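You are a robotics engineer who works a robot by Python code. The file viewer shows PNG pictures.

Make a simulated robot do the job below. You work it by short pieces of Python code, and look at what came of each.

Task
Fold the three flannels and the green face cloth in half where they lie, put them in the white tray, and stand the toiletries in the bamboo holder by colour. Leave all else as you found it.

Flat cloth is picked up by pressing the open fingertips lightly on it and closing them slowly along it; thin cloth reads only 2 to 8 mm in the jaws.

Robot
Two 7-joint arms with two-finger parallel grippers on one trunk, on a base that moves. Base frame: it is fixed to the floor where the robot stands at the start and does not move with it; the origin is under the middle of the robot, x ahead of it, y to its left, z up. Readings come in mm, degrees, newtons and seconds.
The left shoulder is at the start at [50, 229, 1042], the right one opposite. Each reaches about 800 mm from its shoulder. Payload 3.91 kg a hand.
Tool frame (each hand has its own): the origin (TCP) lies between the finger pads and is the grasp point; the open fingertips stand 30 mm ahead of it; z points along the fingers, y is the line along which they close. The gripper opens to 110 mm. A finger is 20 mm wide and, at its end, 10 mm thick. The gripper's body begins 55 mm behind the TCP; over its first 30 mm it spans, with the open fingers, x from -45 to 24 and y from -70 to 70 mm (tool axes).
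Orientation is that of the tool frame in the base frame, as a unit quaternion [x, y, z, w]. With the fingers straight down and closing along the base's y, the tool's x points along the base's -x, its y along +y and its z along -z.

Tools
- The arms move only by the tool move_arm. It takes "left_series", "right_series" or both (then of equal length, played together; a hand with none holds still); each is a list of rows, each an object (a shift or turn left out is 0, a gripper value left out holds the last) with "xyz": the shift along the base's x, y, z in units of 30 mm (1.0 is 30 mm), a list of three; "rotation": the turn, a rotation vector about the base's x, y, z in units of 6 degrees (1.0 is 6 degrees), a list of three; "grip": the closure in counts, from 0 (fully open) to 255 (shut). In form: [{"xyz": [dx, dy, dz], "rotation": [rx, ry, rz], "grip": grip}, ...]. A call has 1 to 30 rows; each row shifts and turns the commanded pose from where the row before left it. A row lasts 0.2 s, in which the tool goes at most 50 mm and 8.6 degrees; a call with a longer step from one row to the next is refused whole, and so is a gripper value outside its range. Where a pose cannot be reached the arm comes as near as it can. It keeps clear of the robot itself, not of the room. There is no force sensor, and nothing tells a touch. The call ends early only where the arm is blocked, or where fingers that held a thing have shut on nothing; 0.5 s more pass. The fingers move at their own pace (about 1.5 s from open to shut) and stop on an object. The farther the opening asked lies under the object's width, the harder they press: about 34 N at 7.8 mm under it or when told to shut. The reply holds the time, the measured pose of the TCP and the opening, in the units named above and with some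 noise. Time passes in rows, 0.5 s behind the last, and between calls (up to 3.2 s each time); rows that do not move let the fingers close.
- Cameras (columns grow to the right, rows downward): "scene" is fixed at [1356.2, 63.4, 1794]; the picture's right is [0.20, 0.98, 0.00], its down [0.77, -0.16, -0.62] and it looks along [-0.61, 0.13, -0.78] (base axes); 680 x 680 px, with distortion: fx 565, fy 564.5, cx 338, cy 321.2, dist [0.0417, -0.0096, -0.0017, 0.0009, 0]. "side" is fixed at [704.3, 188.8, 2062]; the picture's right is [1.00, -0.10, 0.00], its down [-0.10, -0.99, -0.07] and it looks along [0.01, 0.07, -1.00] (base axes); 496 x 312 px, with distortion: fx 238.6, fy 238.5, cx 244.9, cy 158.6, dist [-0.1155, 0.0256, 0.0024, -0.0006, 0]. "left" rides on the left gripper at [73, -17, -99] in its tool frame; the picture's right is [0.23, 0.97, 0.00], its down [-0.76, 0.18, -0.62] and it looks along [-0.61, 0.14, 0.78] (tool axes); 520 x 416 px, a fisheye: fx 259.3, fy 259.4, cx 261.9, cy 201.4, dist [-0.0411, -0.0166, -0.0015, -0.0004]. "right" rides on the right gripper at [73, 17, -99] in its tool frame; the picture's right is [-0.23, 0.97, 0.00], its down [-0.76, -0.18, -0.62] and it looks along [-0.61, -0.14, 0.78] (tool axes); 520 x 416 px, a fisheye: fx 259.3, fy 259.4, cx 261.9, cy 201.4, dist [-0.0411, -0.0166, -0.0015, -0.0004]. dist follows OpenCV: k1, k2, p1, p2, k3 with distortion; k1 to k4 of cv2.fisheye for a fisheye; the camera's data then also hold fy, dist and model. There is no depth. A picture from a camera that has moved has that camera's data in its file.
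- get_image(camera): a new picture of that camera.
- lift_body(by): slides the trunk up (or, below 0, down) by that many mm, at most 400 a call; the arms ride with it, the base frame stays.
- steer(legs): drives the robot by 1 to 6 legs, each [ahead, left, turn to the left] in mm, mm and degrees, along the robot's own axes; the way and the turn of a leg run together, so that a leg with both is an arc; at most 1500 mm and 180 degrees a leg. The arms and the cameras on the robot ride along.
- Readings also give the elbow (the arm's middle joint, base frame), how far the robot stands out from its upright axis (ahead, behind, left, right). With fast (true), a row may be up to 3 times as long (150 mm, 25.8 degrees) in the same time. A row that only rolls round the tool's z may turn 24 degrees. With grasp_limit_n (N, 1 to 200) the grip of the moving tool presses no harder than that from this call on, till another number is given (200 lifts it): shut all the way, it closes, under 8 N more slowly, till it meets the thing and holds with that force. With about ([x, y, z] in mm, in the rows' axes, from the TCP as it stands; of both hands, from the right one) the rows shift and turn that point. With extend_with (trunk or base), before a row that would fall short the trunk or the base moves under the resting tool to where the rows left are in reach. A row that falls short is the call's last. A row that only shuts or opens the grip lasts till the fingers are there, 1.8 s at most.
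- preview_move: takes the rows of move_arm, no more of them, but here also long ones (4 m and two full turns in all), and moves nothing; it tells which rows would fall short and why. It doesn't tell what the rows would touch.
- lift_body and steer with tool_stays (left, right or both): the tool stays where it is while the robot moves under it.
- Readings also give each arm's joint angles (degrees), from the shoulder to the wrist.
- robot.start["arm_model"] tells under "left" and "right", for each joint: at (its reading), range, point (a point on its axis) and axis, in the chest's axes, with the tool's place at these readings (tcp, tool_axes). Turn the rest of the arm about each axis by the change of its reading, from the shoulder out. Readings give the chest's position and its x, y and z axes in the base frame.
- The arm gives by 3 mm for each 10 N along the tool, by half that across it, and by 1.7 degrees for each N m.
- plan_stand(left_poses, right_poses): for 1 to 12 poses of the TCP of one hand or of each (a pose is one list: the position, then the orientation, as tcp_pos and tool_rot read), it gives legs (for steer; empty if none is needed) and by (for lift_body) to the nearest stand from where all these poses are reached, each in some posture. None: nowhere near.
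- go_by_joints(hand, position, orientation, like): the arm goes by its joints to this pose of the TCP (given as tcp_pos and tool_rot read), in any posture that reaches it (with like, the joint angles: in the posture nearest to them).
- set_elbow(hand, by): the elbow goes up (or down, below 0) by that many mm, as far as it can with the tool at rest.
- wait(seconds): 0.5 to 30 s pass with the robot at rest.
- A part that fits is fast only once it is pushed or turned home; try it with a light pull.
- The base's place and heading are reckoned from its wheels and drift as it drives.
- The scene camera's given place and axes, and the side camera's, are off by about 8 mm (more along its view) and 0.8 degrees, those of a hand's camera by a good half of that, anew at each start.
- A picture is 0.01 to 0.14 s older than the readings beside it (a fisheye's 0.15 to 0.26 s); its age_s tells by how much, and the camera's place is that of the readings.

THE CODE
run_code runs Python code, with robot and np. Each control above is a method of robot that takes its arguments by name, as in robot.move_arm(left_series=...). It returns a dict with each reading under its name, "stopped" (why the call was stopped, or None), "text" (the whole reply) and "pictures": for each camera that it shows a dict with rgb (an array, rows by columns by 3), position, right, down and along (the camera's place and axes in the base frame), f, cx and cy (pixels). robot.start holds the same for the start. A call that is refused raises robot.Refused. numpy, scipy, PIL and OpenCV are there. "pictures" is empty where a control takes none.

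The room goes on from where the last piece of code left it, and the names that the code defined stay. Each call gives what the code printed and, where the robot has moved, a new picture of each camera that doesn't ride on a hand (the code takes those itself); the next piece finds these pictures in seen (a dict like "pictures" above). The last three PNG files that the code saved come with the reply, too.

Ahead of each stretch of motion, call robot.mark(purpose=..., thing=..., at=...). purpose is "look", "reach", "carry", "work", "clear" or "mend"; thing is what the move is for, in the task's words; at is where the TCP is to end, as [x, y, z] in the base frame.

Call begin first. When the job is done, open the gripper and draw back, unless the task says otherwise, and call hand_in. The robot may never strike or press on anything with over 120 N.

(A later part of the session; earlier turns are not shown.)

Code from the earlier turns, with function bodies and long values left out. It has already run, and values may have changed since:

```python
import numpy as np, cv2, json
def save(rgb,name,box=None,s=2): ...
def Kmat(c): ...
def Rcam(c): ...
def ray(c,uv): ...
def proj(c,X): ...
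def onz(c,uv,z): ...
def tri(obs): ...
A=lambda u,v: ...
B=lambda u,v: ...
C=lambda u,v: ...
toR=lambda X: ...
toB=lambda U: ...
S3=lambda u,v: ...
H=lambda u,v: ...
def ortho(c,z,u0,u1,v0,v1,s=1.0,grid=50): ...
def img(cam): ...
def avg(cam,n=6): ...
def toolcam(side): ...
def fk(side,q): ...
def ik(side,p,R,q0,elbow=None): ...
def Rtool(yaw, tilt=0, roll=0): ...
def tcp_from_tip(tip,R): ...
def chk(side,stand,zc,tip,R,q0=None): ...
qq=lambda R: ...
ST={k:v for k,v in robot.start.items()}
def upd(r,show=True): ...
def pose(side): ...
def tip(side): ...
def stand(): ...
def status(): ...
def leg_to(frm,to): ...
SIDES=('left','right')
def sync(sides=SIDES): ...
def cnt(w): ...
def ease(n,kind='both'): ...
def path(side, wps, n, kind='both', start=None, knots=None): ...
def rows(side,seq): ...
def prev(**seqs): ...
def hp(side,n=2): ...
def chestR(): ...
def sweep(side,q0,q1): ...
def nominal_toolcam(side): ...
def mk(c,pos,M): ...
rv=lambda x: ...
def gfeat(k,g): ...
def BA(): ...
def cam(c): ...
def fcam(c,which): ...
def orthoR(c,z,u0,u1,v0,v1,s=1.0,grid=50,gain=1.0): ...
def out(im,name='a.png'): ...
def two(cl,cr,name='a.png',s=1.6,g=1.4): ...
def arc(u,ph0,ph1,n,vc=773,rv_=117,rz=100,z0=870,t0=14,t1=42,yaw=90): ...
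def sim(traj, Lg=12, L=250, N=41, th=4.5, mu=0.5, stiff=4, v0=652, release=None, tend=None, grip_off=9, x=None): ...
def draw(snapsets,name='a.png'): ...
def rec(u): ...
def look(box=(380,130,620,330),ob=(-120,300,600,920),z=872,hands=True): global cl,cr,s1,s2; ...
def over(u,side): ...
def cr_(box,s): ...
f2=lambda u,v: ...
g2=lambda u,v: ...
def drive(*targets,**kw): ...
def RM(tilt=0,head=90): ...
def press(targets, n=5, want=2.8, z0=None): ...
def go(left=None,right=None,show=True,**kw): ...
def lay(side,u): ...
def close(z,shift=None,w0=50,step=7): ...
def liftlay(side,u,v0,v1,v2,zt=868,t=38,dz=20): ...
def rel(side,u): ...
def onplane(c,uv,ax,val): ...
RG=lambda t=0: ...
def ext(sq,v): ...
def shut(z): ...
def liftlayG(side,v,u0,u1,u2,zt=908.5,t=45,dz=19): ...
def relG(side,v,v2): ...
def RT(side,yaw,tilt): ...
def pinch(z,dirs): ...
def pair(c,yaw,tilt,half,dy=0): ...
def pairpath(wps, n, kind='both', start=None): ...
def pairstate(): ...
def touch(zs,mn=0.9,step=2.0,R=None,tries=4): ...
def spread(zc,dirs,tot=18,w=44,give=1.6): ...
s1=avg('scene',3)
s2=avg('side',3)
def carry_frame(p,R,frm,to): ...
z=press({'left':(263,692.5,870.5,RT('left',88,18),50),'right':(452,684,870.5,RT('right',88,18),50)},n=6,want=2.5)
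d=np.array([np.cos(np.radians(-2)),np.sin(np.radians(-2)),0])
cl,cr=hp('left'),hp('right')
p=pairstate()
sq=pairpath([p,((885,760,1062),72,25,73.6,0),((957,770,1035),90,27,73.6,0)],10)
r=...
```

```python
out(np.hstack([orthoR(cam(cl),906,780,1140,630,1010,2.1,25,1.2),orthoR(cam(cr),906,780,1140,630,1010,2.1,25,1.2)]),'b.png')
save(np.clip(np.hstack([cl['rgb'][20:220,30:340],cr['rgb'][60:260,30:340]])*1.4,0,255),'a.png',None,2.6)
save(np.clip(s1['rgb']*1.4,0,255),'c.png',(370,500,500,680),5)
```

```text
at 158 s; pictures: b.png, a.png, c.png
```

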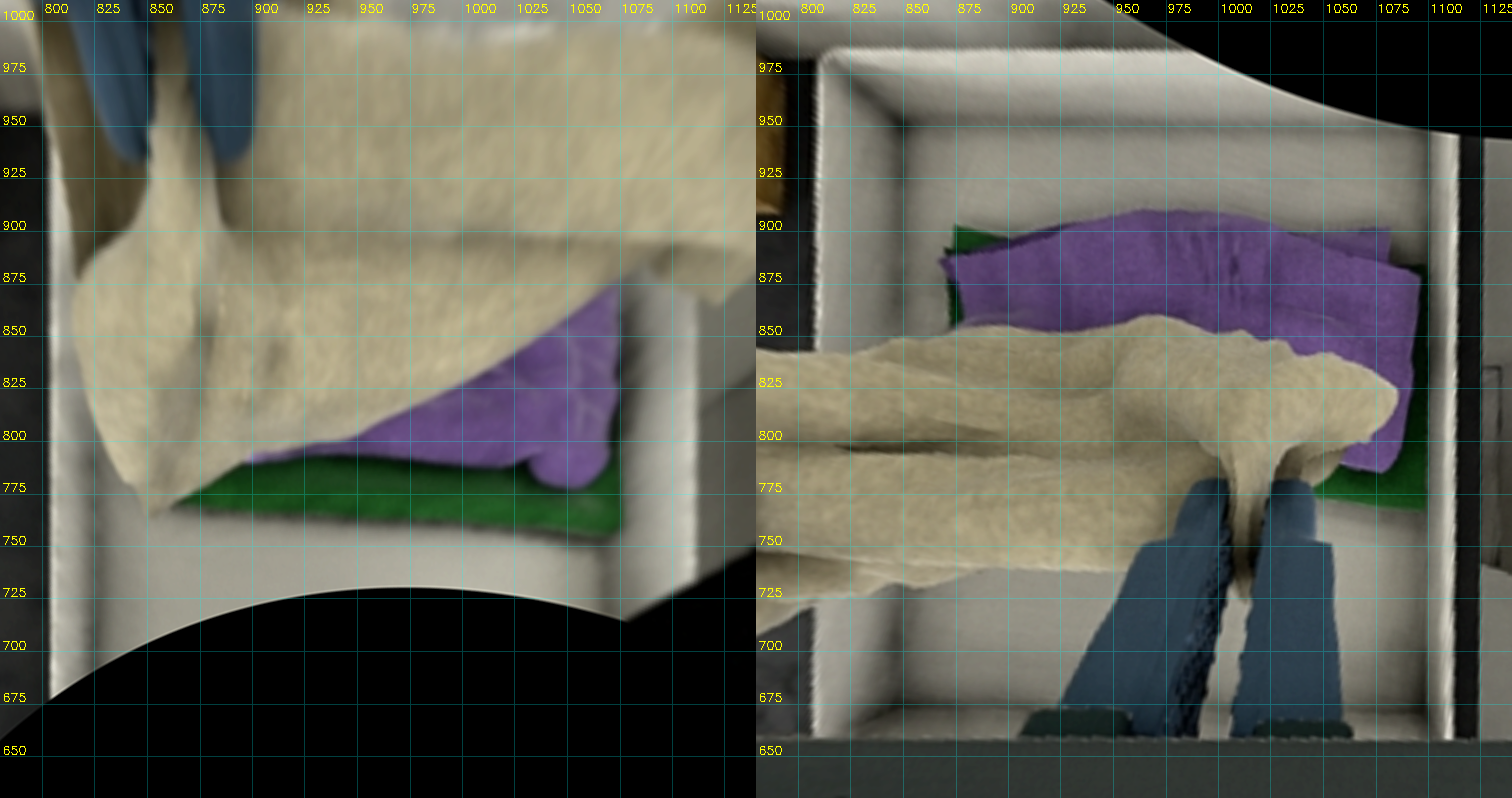

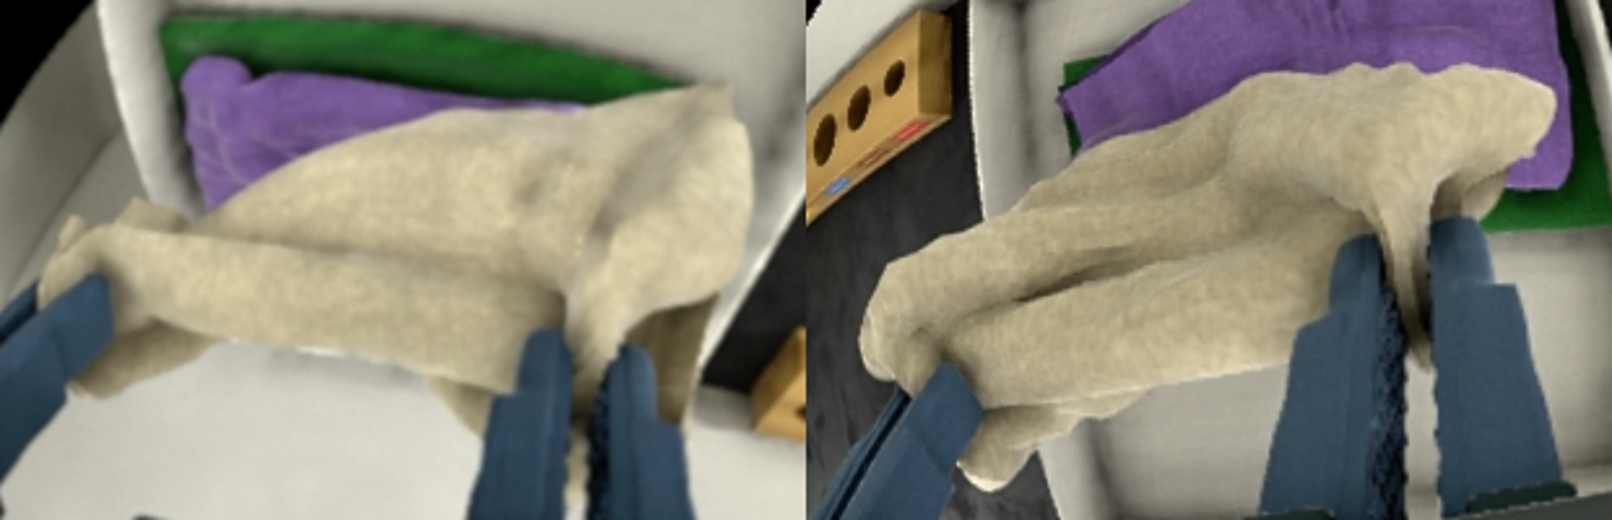

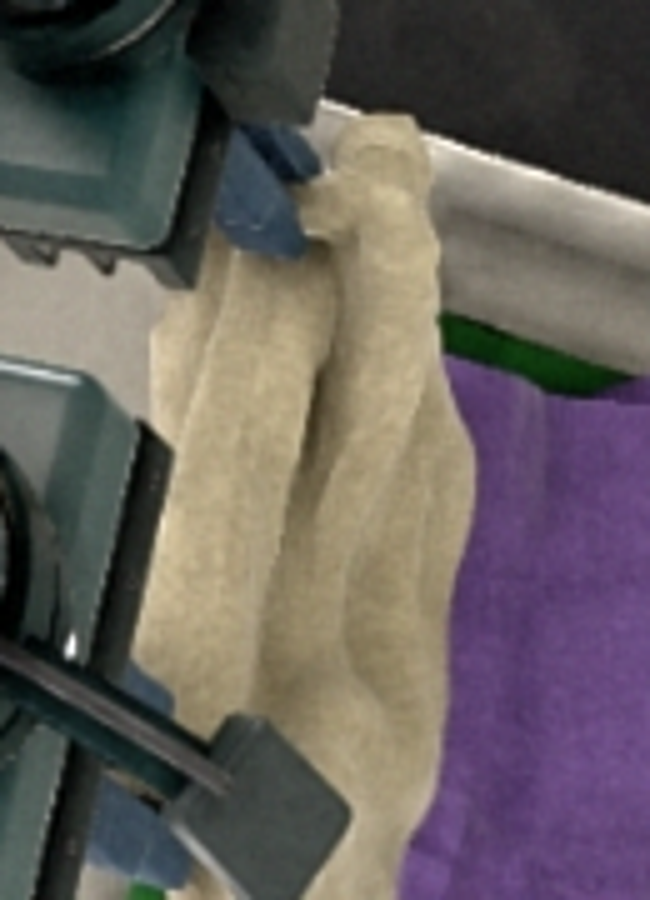

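```python
L_,R_,S_,D_=cam(cl),cam(cr),fcam(s1,'SC'),fcam(s2,'SD')
print(L_['position'],R_['position'])
print('bl L+S',tri([(L_,(309.6,52.7)),(S_,(400.4,565.6))]))
print('bl L+R',tri([(L_,(309.6,52.7)),(R_,(100.8,248.5))]))
print('R+S',tri([(S_,(400.4,565.6)),(R_,(100.8,248.5))]))
print('right corner',tri([(L_,(30+135/2.6,20+198/2.6)),(R_,(30+(1552-806)/2.6,60+90/2.6))]))
print('right corner2',tri([(L_,(30+75/2.6,20+215/2.6)),(R_,(30+(1552-806)/2.6,60+90/2.6))]))
for zz in (900,930,960,990): print(zz,onz(L_,(309.6,52.7),zz),onz(R_,(100.8,248.5),zz),onz(R_,(30+(1552-806)/2.6,60+90/2.6),zz),onz(R_,(30+(1265-806)/2.6,60+70/2.6),zz))
print('green corners',onz(R_,g2(1040,134),885),onz(R_,g2(1379,234),885),onz(L_,f2(148,43),885))
```

```text
[ 896.6  646.7 1114.5] [1046.6  774.5 1171. ]
bl L+S (array([870.8, 750.2, 925.7]), [16.128837936357677, 16.12883793635755])
bl L+R (array([864. , 722.6, 994. ]), [7.905432949389652, 7.905432949389394])
R+S (array([ 926.4,  745.5, 1060.4]), [1.0829043492955626, 1.0829043492956183])
right corner (array([1076.7,  818.4,  949.5]), [3.3030523129252063, 3.303052312924756])
right corner2 (array([1078.7,  805.6,  977.5]), [6.320205468870382, 6.3202054688706015])
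900 [848.7 769.1 900. ] [753.2 701.  900. ] [1086.2  825.2  900. ] [972.2 862.4 900. ]
930 [855.4 752.  930. ] [785.7 709.1 930. ] [1081.8  819.6  930. ] [980.5 852.7 930. ]
960 [862.1 734.9 960. ] [818.2 717.2 960. ] [1077.4  814.   960. ] [988.7 843.  960. ]
990 [868.8 717.8 990. ] [850.7 725.4 990. ] [1073.   808.4  990. ] [996.9 833.2 990. ]
green corners [862.7 913.1 885. ] [1103.1  766.2  885. ] [1090.2  765.1  885. ]
at 158 s; pictures: none, as the robot has not moved
```

```python
p=pairstate()
s_a=pairpath([p,((959,812,1003),78,31,73.6,0)],4)
pa=((959,812,1003),78,31,73.6,0)
s_b=pairpath([pa,((959,789,970),80,31,73.6,0),((959,750,941),85,29,73.6,0),((959,714,911),89,26,73.6,0),((959,694,884),90,24,73.6,0)],10)
sq={s:s_a[s]+s_b[s] for s in SIDES}
r=prev(**sq)
```

```text
left_series 14 max step 22.0 4.2
right_series 14 max step 19.3 4.2
every row is in reach
at 158 s; pictures: scene, side
```

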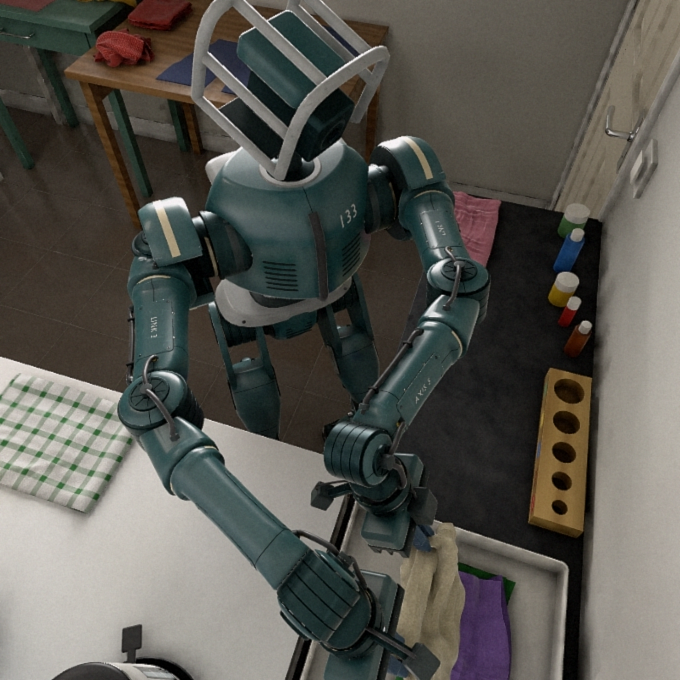

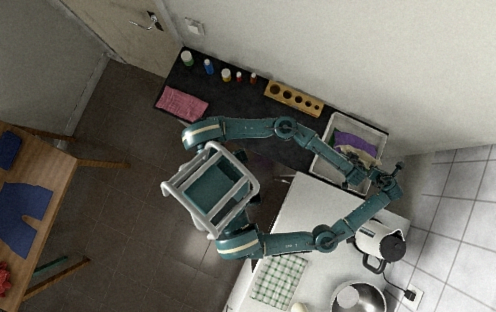

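```python
r=go(**sq)
look(box=(330,400,620,680),ob=(760,1160,620,1020))
```

```text
t 161.6 stand [ 424.   403.9   41.6 1142.4] out [690.0, 300.0, 300.0, 440.0]
  left tip [886.3 693.9 884.4] yaw/roll/tilt [89.9 -0.  24.1] w 5.4 q [86, -20, -96, 44, 68, -93, 114] el [ 605.  702. 1118.]
  right tip [1032.5  694.6  884.9] yaw/roll/tilt [-90.1  -0.1 -24.4] w 7.6 q [83, 34, -88, 63, -86, 63, -22] el [ 916.  328. 1110.]
   left meas-cmd [ 0.9 -0.1  0.4] [ 0.1 -0.  -0.1]
   right meas-cmd [-0.1  0.6  0.9] [ 0.4  0.1 -0.1]
at 162 s; pictures: scene, side, b.png, c.png, a.png
```

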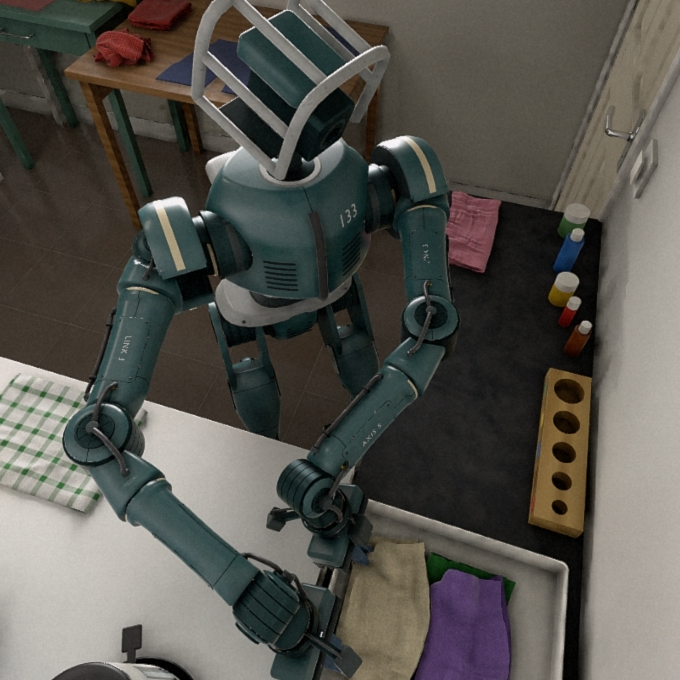

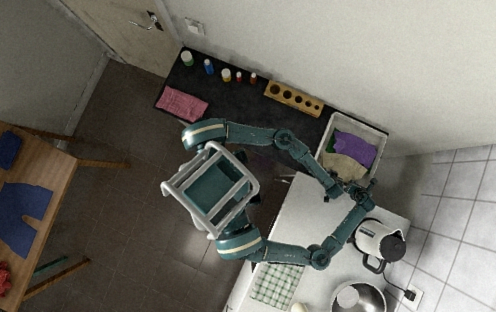

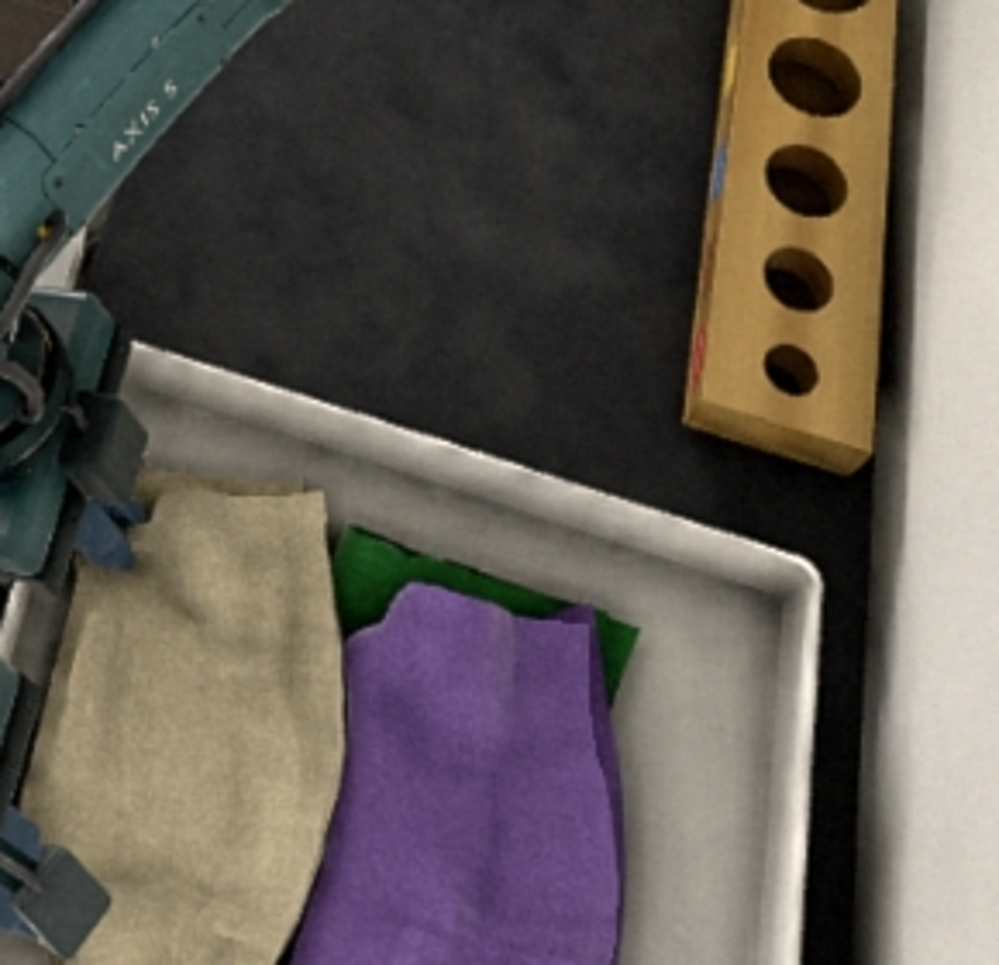

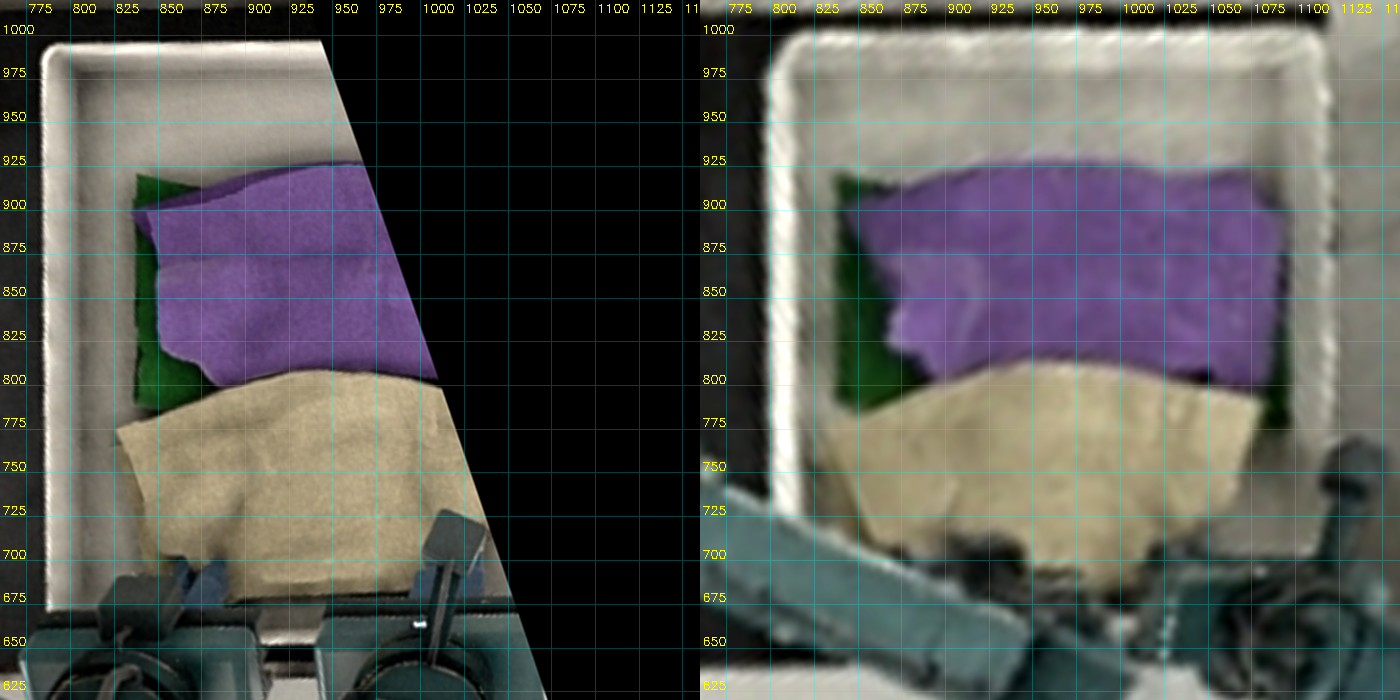

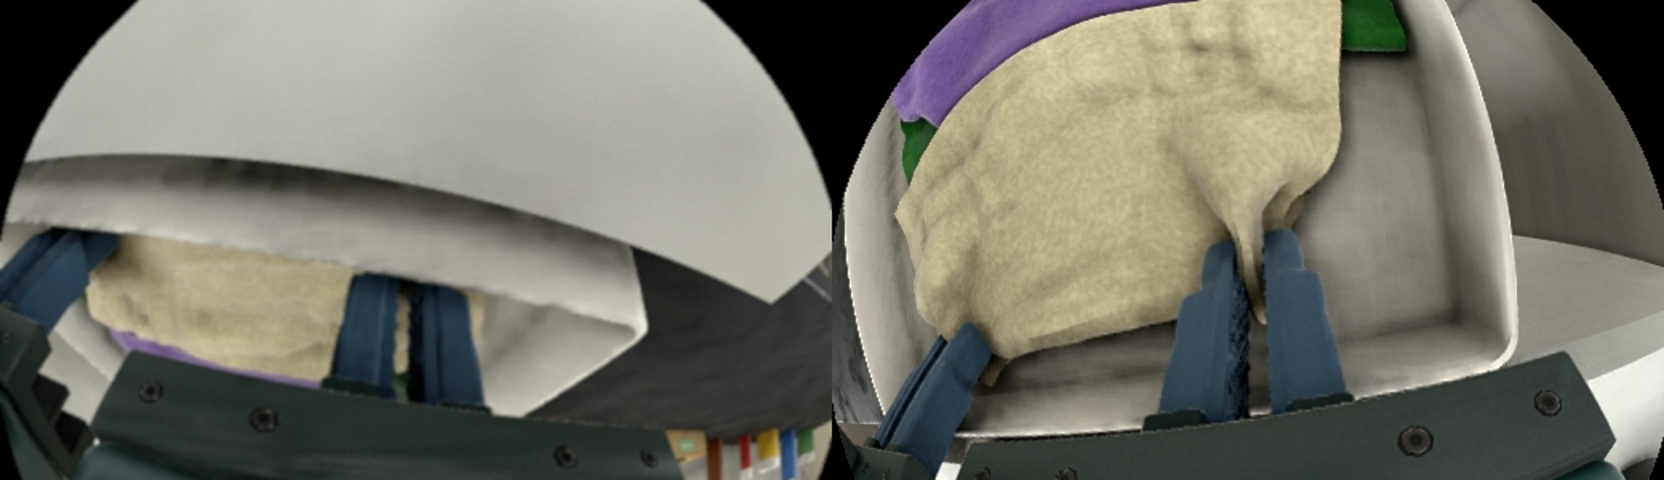

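```python
zc=touch({'left':877,'right':877})
sqa=spread({'left':zc['left']},{'left':(-1,0,0)},tot=14,w=36)
sqb=spread({'right':zc['right']},{'right':(1,0,0)},tot=20,w=48)
robot.mark(purpose='clear',thing='beige flannel',at=toB(np.array([959,720,990.])).tolist())
sq={**sqa,**sqb}
for s in SIDES:
    p,R=sq[s][-1][:2]
    sq[s]+=path(s,[(p+[0,8,35],R,None),(p+[(-2 if s=='left' else -12),25,105],R,50)],4,start=(p,R))
r=prev(**sq)
if 'every row' in r['text']:
    r=go(**sq)
    look(box=(330,400,620,680),ob=(760,1160,620,1020))
```

```text
give {'left': 1.6, 'right': 5.4} z {'left': 879.0, 'right': 882.9}
left_series 10 max step 35.6 0.0
right_series 10 max step 36.0 0.0
every row is in reach
t 164.9 stand [ 424.4  403.9   41.6 1141.3] out [710.0, 300.0, 300.0, 410.0]
  left tip [870.4 718.7 992.1] yaw/roll/tilt [90.  -0.2 24.1] w 50.4 q [97, -13, -90, 54, 74, -102, 112] el [ 590.  738. 1176.]
  right tip [1040.6  719.2  995.7] yaw/roll/tilt [-89.7  -0.3 -23.6] w 50.5 q [93, 27, -85, 52, -82, 76, -24] el [ 908.  364. 1160.]
   left meas-cmd [ 1.  -0.3  0.7] [ 0.1 -0.2 -0. ]
   right meas-cmd [-0.   0.2  0.5] [-0.4  0.3  0.3]
at 165 s; pictures: scene, side, b.png, c.png, a.png
```

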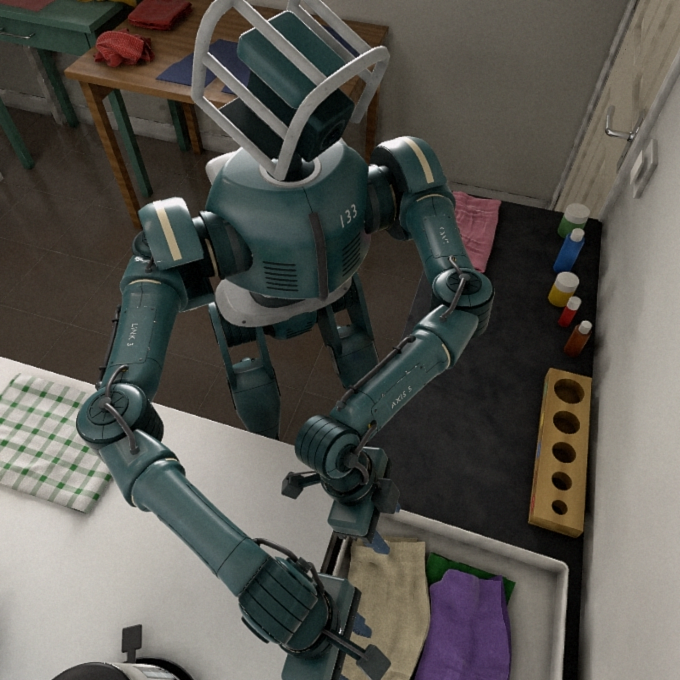

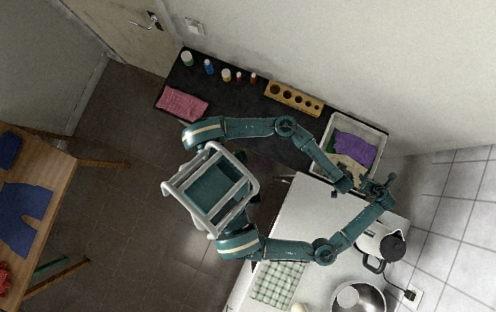

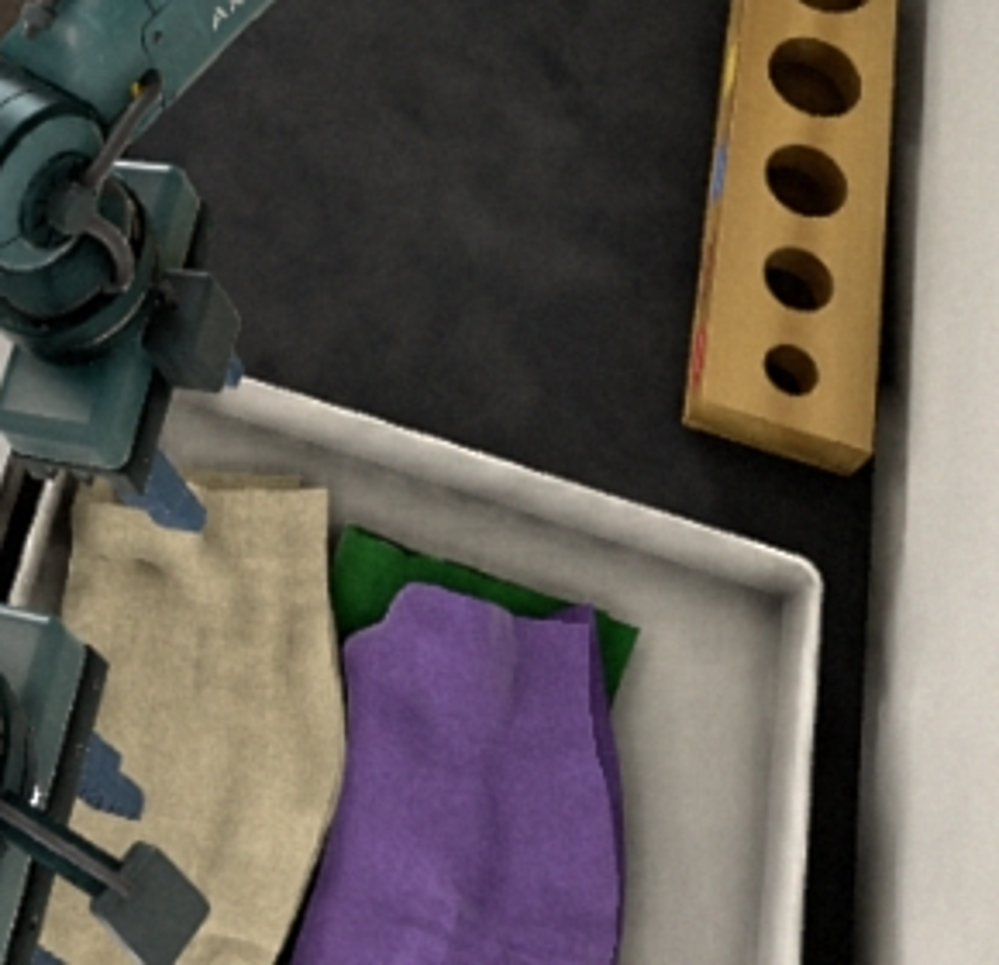

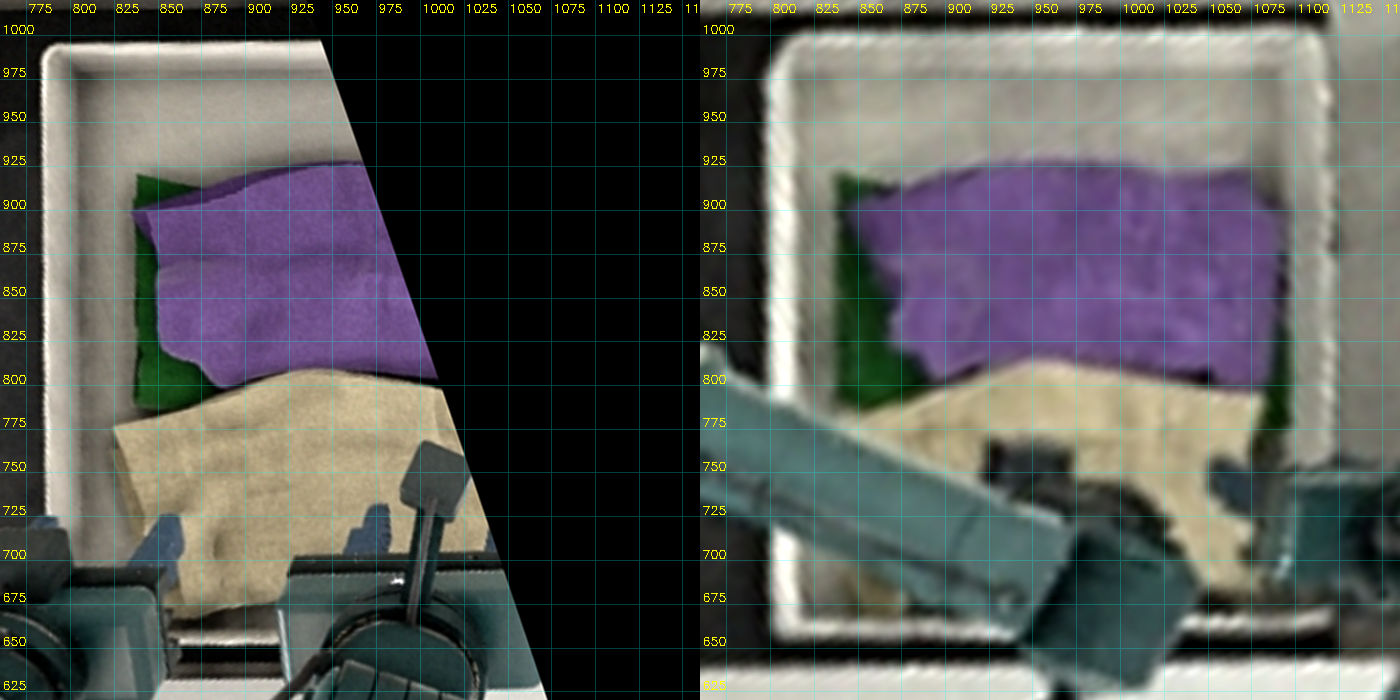

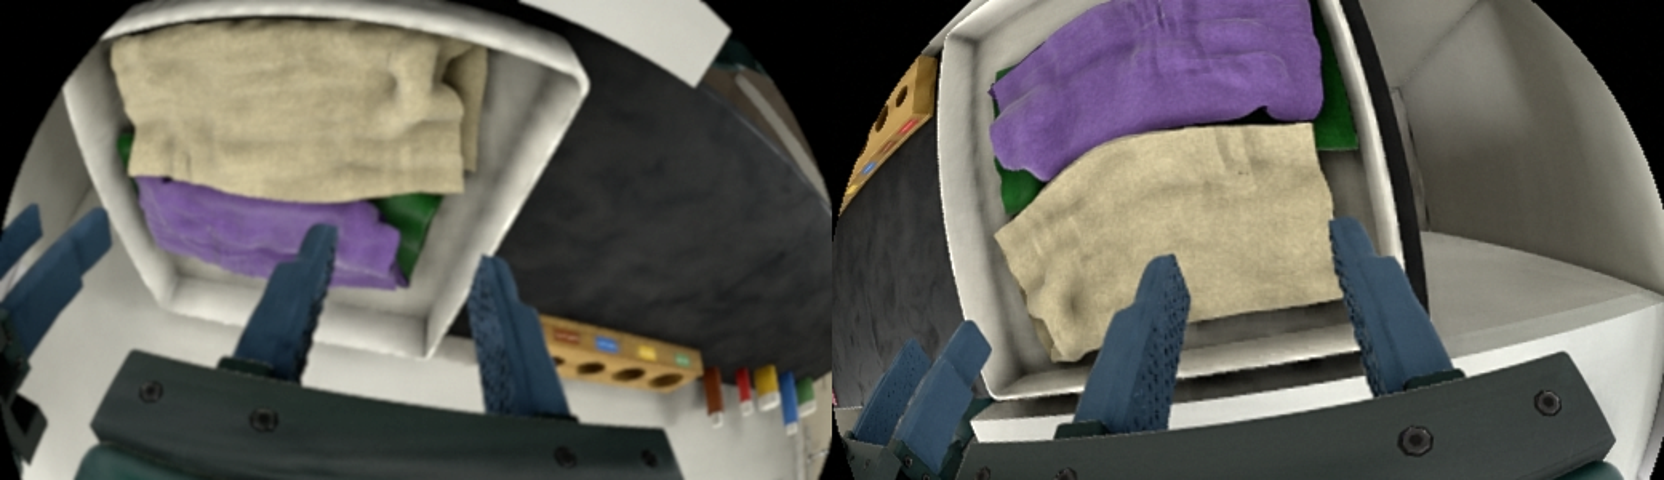

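```python
out(np.hstack([orthoR(cam(cl),882,790,1130,640,1000,2.1,25,1.3),orthoR(cam(cr),882,790,1130,640,1000,2.1,25,1.3)]),'b.png')
TRAYPICS=(cl,cr)
SP=(190,335,100)
qL=np.array(ST['left_joint angles']);qR=np.array(ST['right_joint angles'])
for z in (872,1050):
    print('  L',chk('left',SP,1139,np.array([-30,780,z]),RT('left',90,18),qL)[:3])
    print('  R',chk('right',SP,1139,np.array([175,780,z]),RT('right',90,18),qR)[:3])
now=stand()[:3]
tg={s:carry_frame(p,RT(s,90,18),SP,now) for s,p in(('left',(-25,775,980)),('right',(178,772,980)))}
print(tg['left'][0],tg['right'][0])
sq={s:path(s,[(tg[s][0],tg[s][1],42)],9) for s in SIDES}
r=prev(**sq)
```

```text
L (array([ 84.1,  42.8, -93.8, 112.5,  66.9, -75.8,  62.9]), np.float64(0.0010039526034408444), np.float64(31.531736399208228))
  R (array([  93.5,   24.7, -104.7,  112. , -110.2,   79.4,  101. ]), np.float64(0.002271954005848198), np.float64(31.967459665022247))
  L (array([115.9,  41.2, -99.1, 109. ,  95.8, -81.7,  57.4]), np.float64(0.0015822671289945642), np.float64(33.31240660795406))
  R (array([ 122.4,   24.5, -103.4,  108.5,  -79.9,   82.1,   91.1]), np.float64(0.0015502968449178805), np.float64(32.86239997619096))
[686.5 817.6 980. ] [790.3 643.1 980. ]
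left_series 9 max step 30.4 8.2
right_series 9 max step 37.5 8.2
every row is in reach
at 165 s; pictures: scene, side, b.png
```

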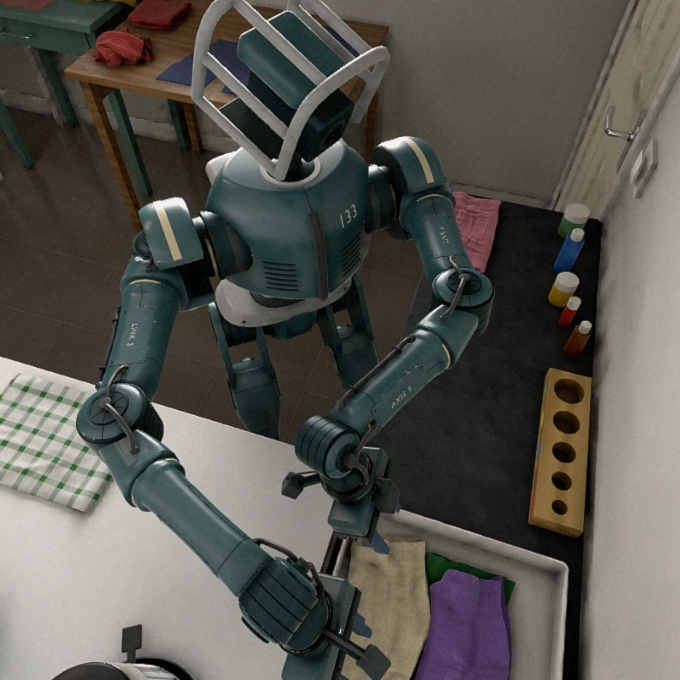

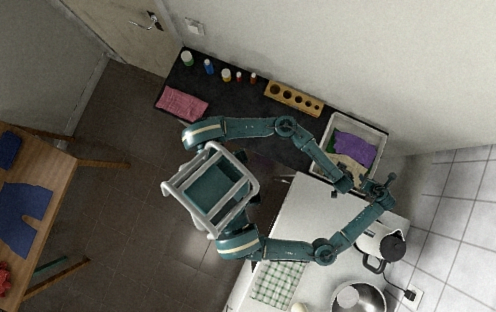

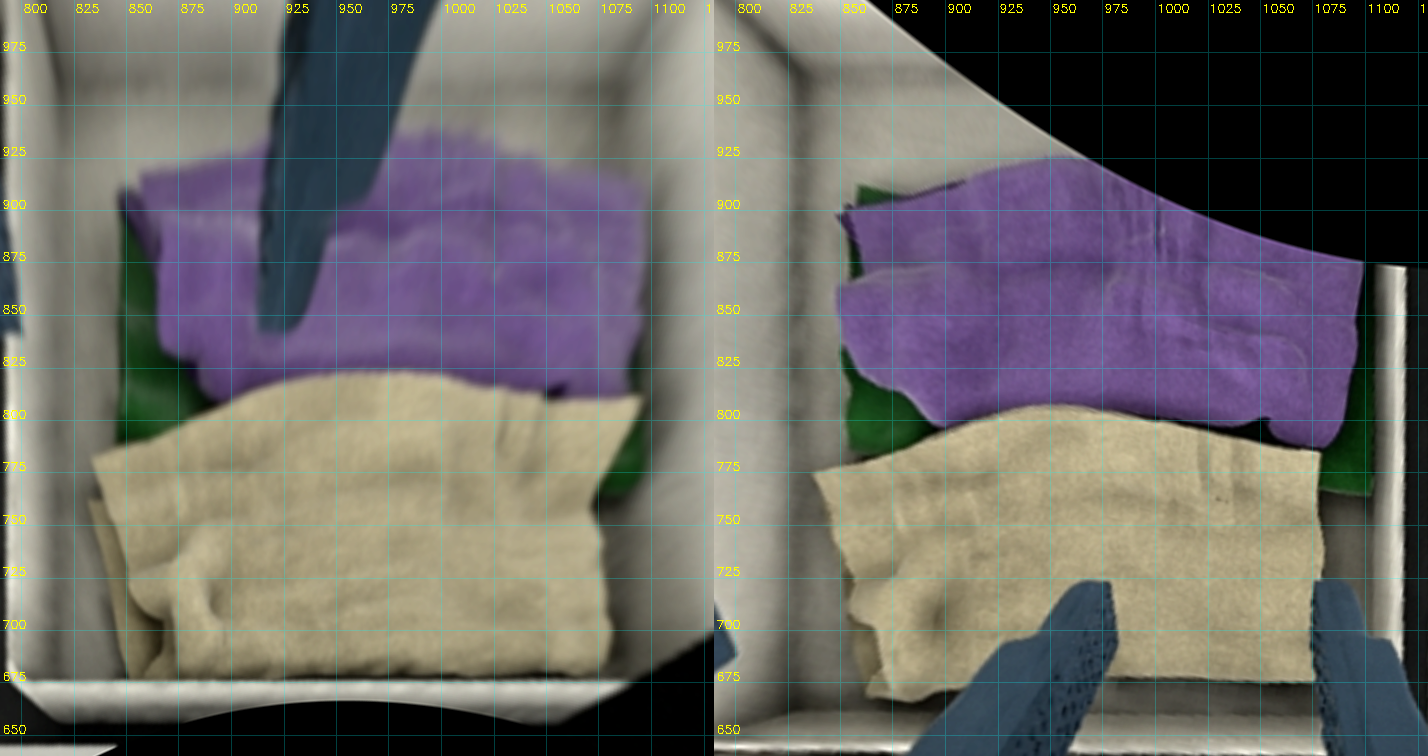

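```python
robot.mark(purpose='reach',thing='pink flannel',at=toB(np.array([75,778,900.])).tolist())
r=go(**sq)
r=drive(SP)
look(ob=(-120,290,600,850))
out(np.hstack([orthoR(cam(cl),872,-90,230,620,830,2.4,25,1.4),orthoR(cam(cr),872,-90,230,620,830,2.4,25,1.4)]),'b.png')
```

```text
t 167.1 stand [ 424.2  403.7   41.6 1142.7] out [490.0, 300.0, 480.0, 400.0]
  left tip [687.1 817.2 980.7] yaw/roll/tilt [31.3 -0.1 18.1] w 41.4 q [93, 43, -85, 114, 79, -87, 61] el [ 360.  914. 1157.]
  right tip [790.5 643.2 980.1] yaw/roll/tilt [-148.3    0.   -18.2] w 41.5 q [103, 27, -95, 114, -97, 88, 98] el [ 903.  361. 1206.]
   left meas-cmd [ 0.5 -0.4  0.7] [-0.  -0.1 -0.3]
   right meas-cmd [0.1 0.1 0.1] [ 0.1 -0.2  0.1]
t 170.3 stand [ 190.   333.8   99.6 1142.7] out [490.0, 300.0, 480.0, 400.0]
  left tip [-21.2 775.9 980.2] yaw/roll/tilt [89.3 -0.1 18.1] w 41.4 q [93, 43, -85, 114, 79, -87, 61] el [-276.  551. 1157.]
  right tip [181.5 771.6 980. ] yaw/roll/tilt [-90.4   0.  -18.1] w 41.5 q [103, 27, -95, 114, -97, 88, 97] el [ 481.  717. 1206.]
at 170 s; pictures: scene, side, c.png, a.png, b.png
```

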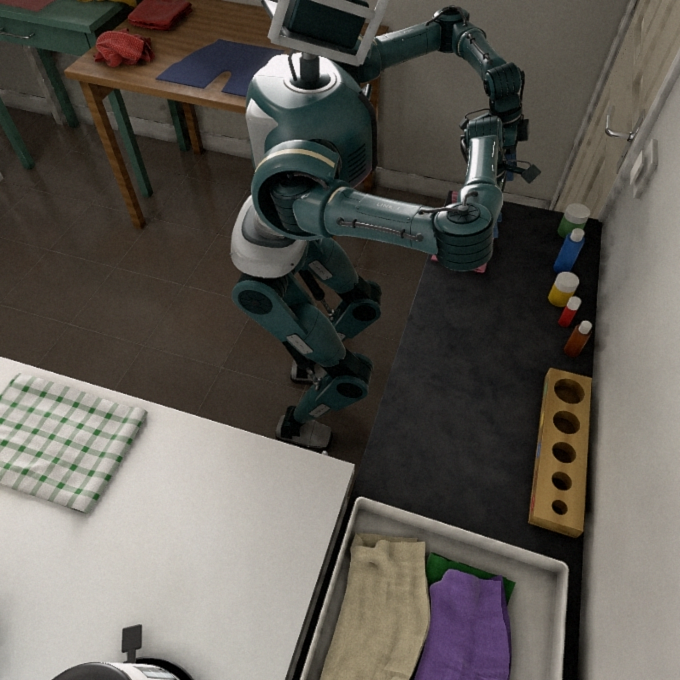

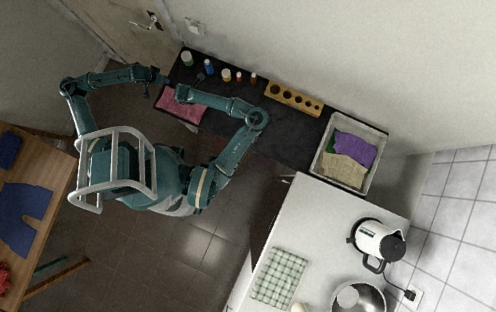

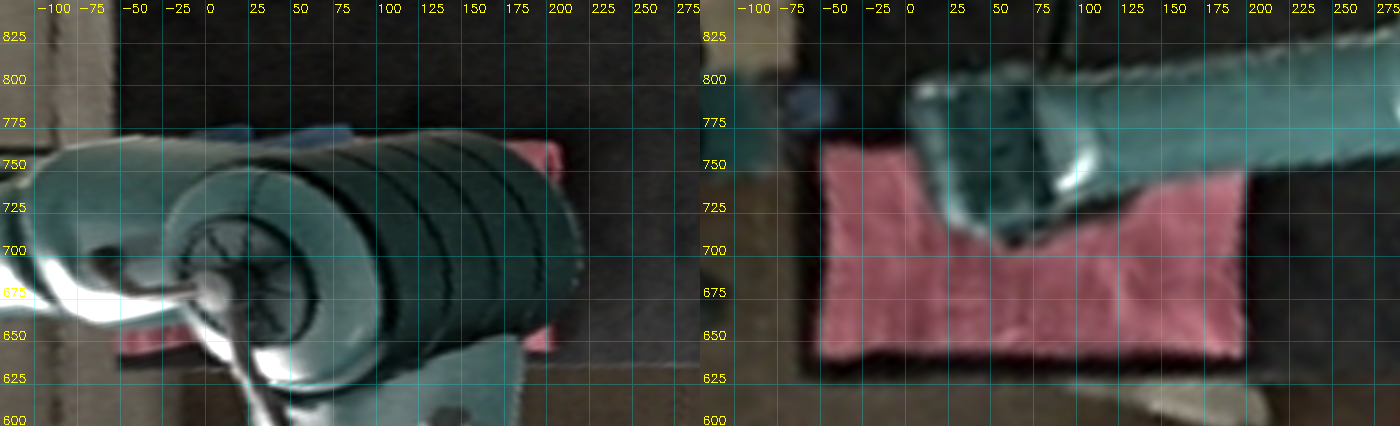

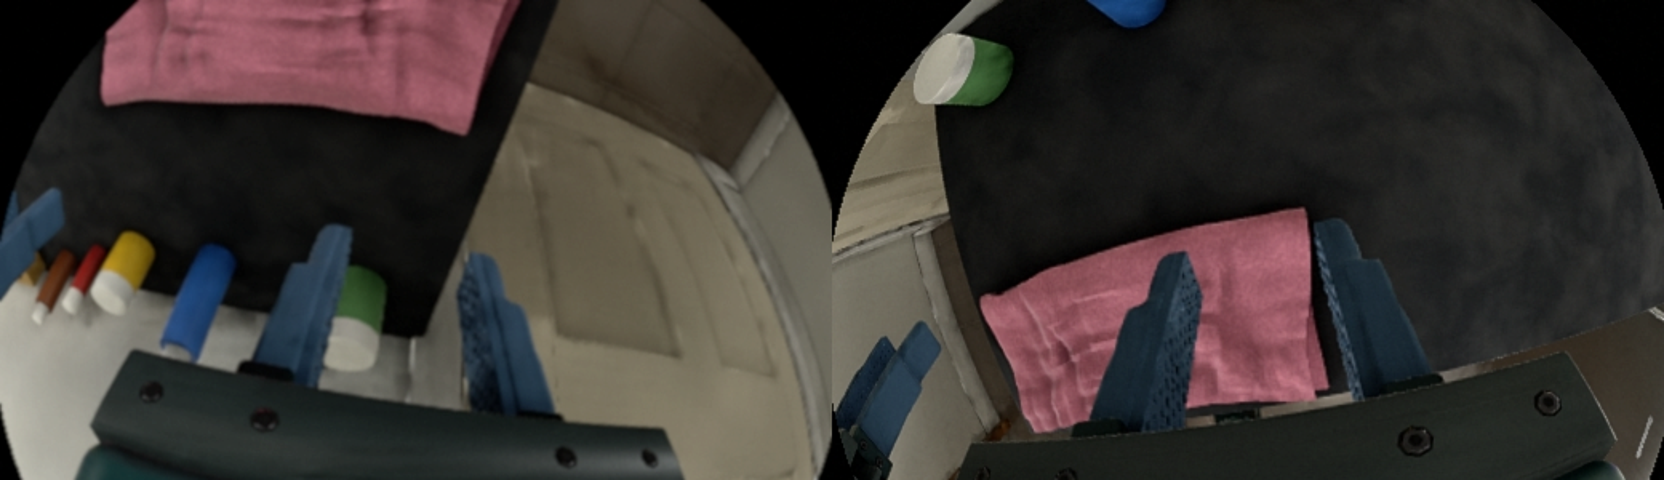

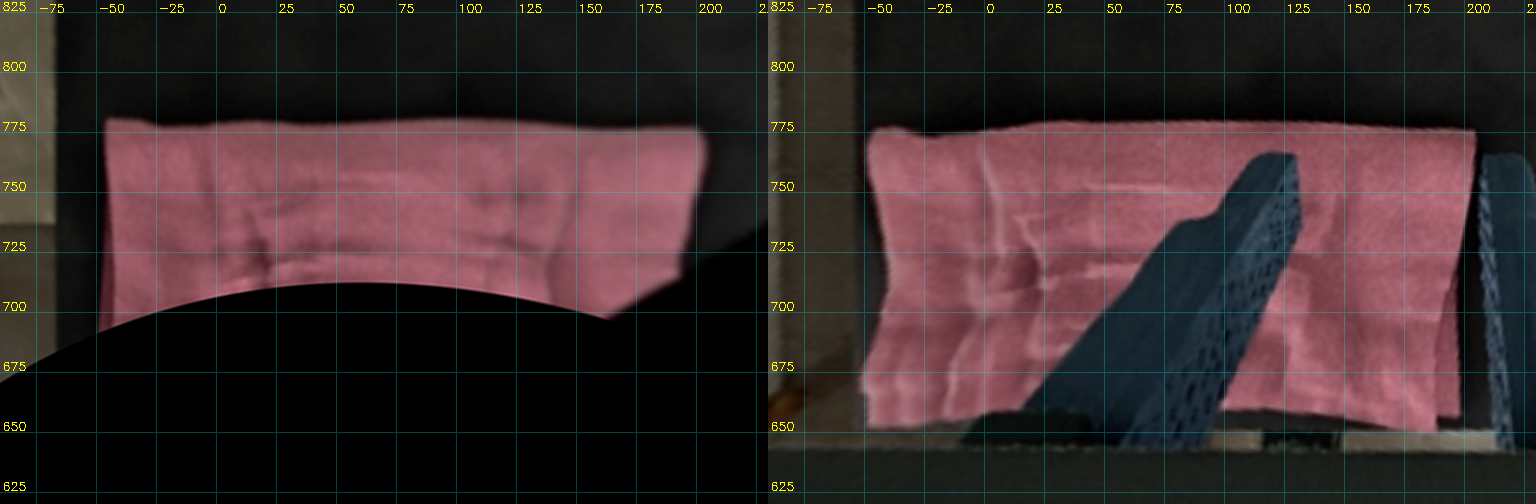

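```python
robot.mark(purpose='reach',thing='pink flannel',at=toB(np.array([78,776,872.])).tolist())
z=press({'left':(-15,776,870,RT('left',90,17),44),'right':(172,775.5,870,RT('right',90,17),44)},n=6,want=2.7)
print(z);status()
cl,cr=hp('left'),hp('right');two(cl,cr)
```

```text
give {'left': np.float64(3.1), 'right': np.float64(2.1)} z {'left': np.float64(873.1), 'right': np.float64(872.1)}
{'left': np.float64(870.370286744411), 'right': np.float64(869.3520868056737)}
t 172.1 stand [ 190.1  333.3   99.6 1142.3] out [490.0, 300.0, 480.0, 400.0]
  left tip [-14.4 777.2 873.1] yaw/roll/tilt [90.   0.2 17.4] w 44.4 q [82, 41, -92, 112, 66, -78, 65] el [-270.  555. 1108.]
  right tip [171.4 775.5 872.1] yaw/roll/tilt [-89.8   0.  -17.3] w 43.6 q [92, 24, -103, 111, -110, 80, 100] el [ 465.  727. 1146.]
at 172 s; pictures: scene, side, a.png
```

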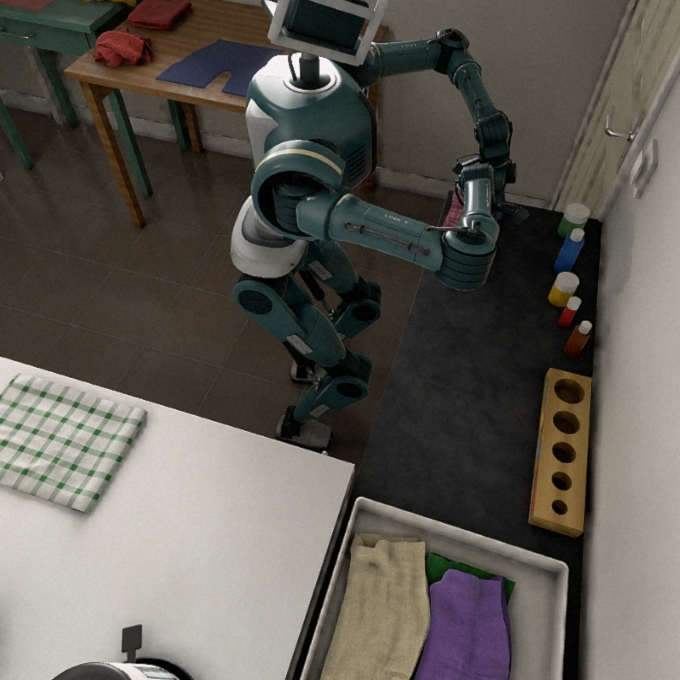

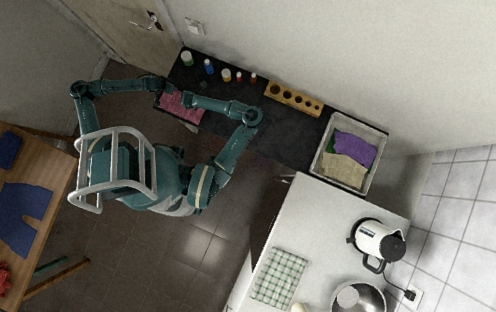

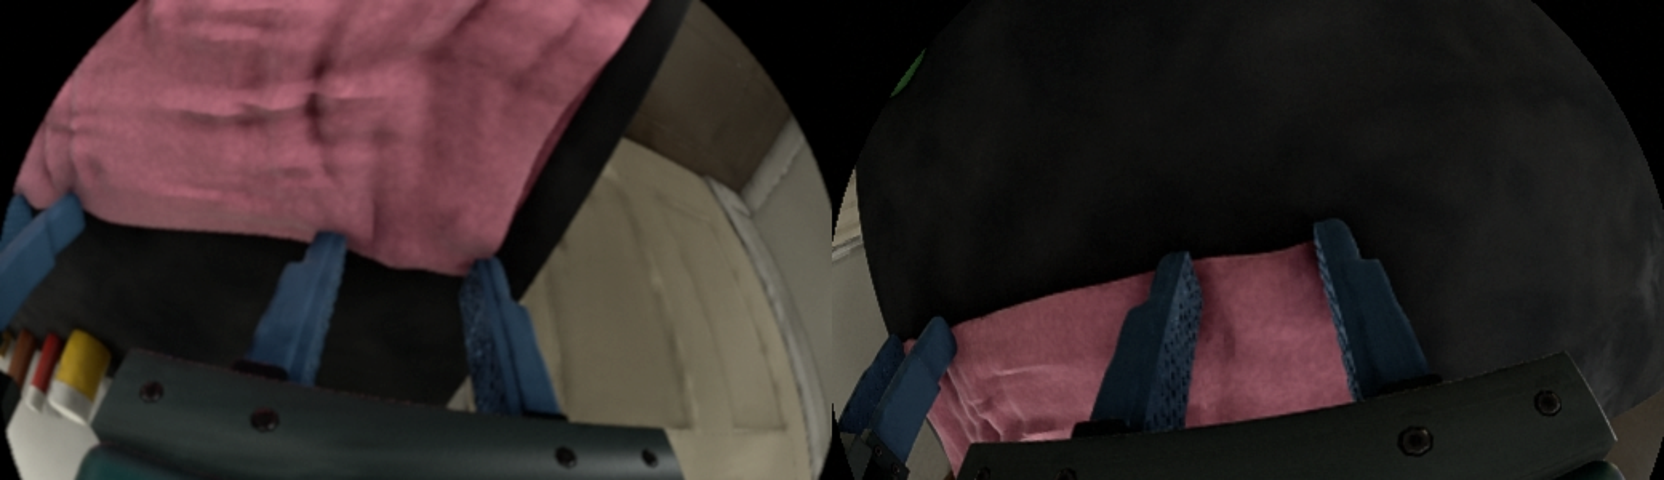

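```python
out(np.hstack([orthoR(cam(cl),871,-70,50,730,810,6,10,1.8),orthoR(cam(cr),871,110,230,730,810,6,10,1.8)]),'b.png')
```

```text
at 172 s; pictures: b.png
```

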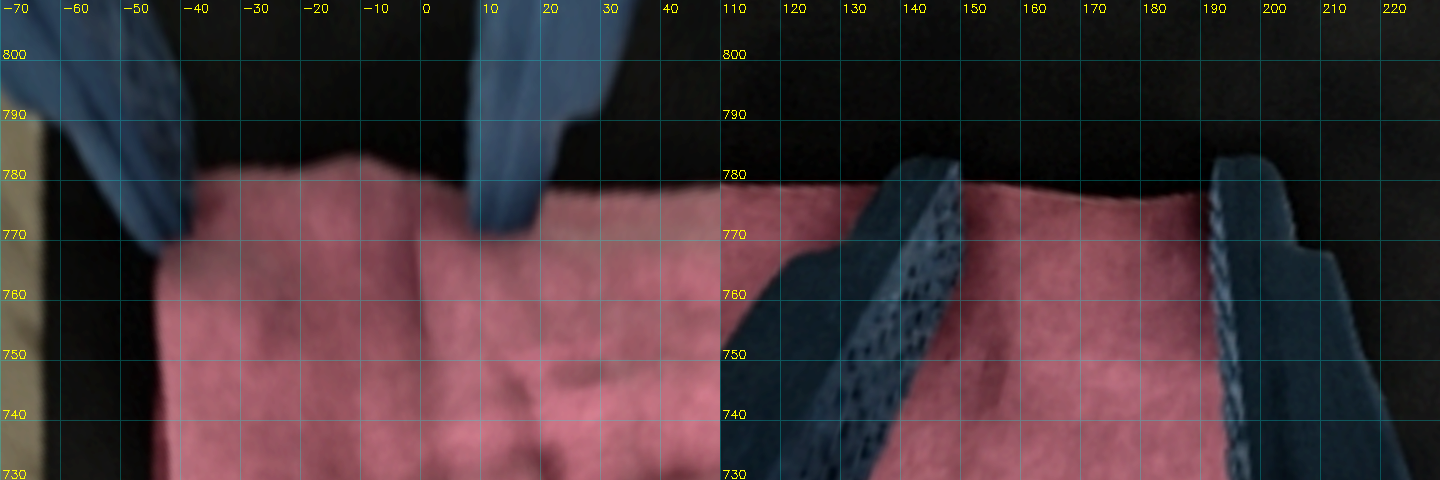

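```python
k=18/21
pinch(z,{'left':(k,0,0),'right':(-k,0,0)})
cl,cr=hp('left'),hp('right');two(cl,cr)
print(pairstate())
```

```text
t 173.7 stand [ 190.1  332.8   99.6 1143.2] out [490.0, 300.0, 460.0, 380.0]
  left tip [  2.4 776.6 872.9] yaw/roll/tilt [90.  -0.  17.3] w 6.3 q [82, 38, -92, 112, 66, -79, 67] el [-260.  566. 1107.]
  right tip [153.1 775.4 873.5] yaw/roll/tilt [-90.2   0.1 -17.1] w 7.8 q [92, 20, -103, 108, -109, 80, 101] el [ 446.  730. 1149.]
   left meas-cmd [-0.6  0.6  2.5] [ 0.3 -0.  -0. ]
   right meas-cmd [-0.9 -0.1  4.2] [ 0.1 -0.1 -0.2]
(array([ 78.5, 775.8, 869.9]), np.float64(89.81027956917468), np.float64(17.0), np.float64(75.50041390615021), np.float64(0.18972043082531798))
at 174 s; pictures: scene, side, a.png
```

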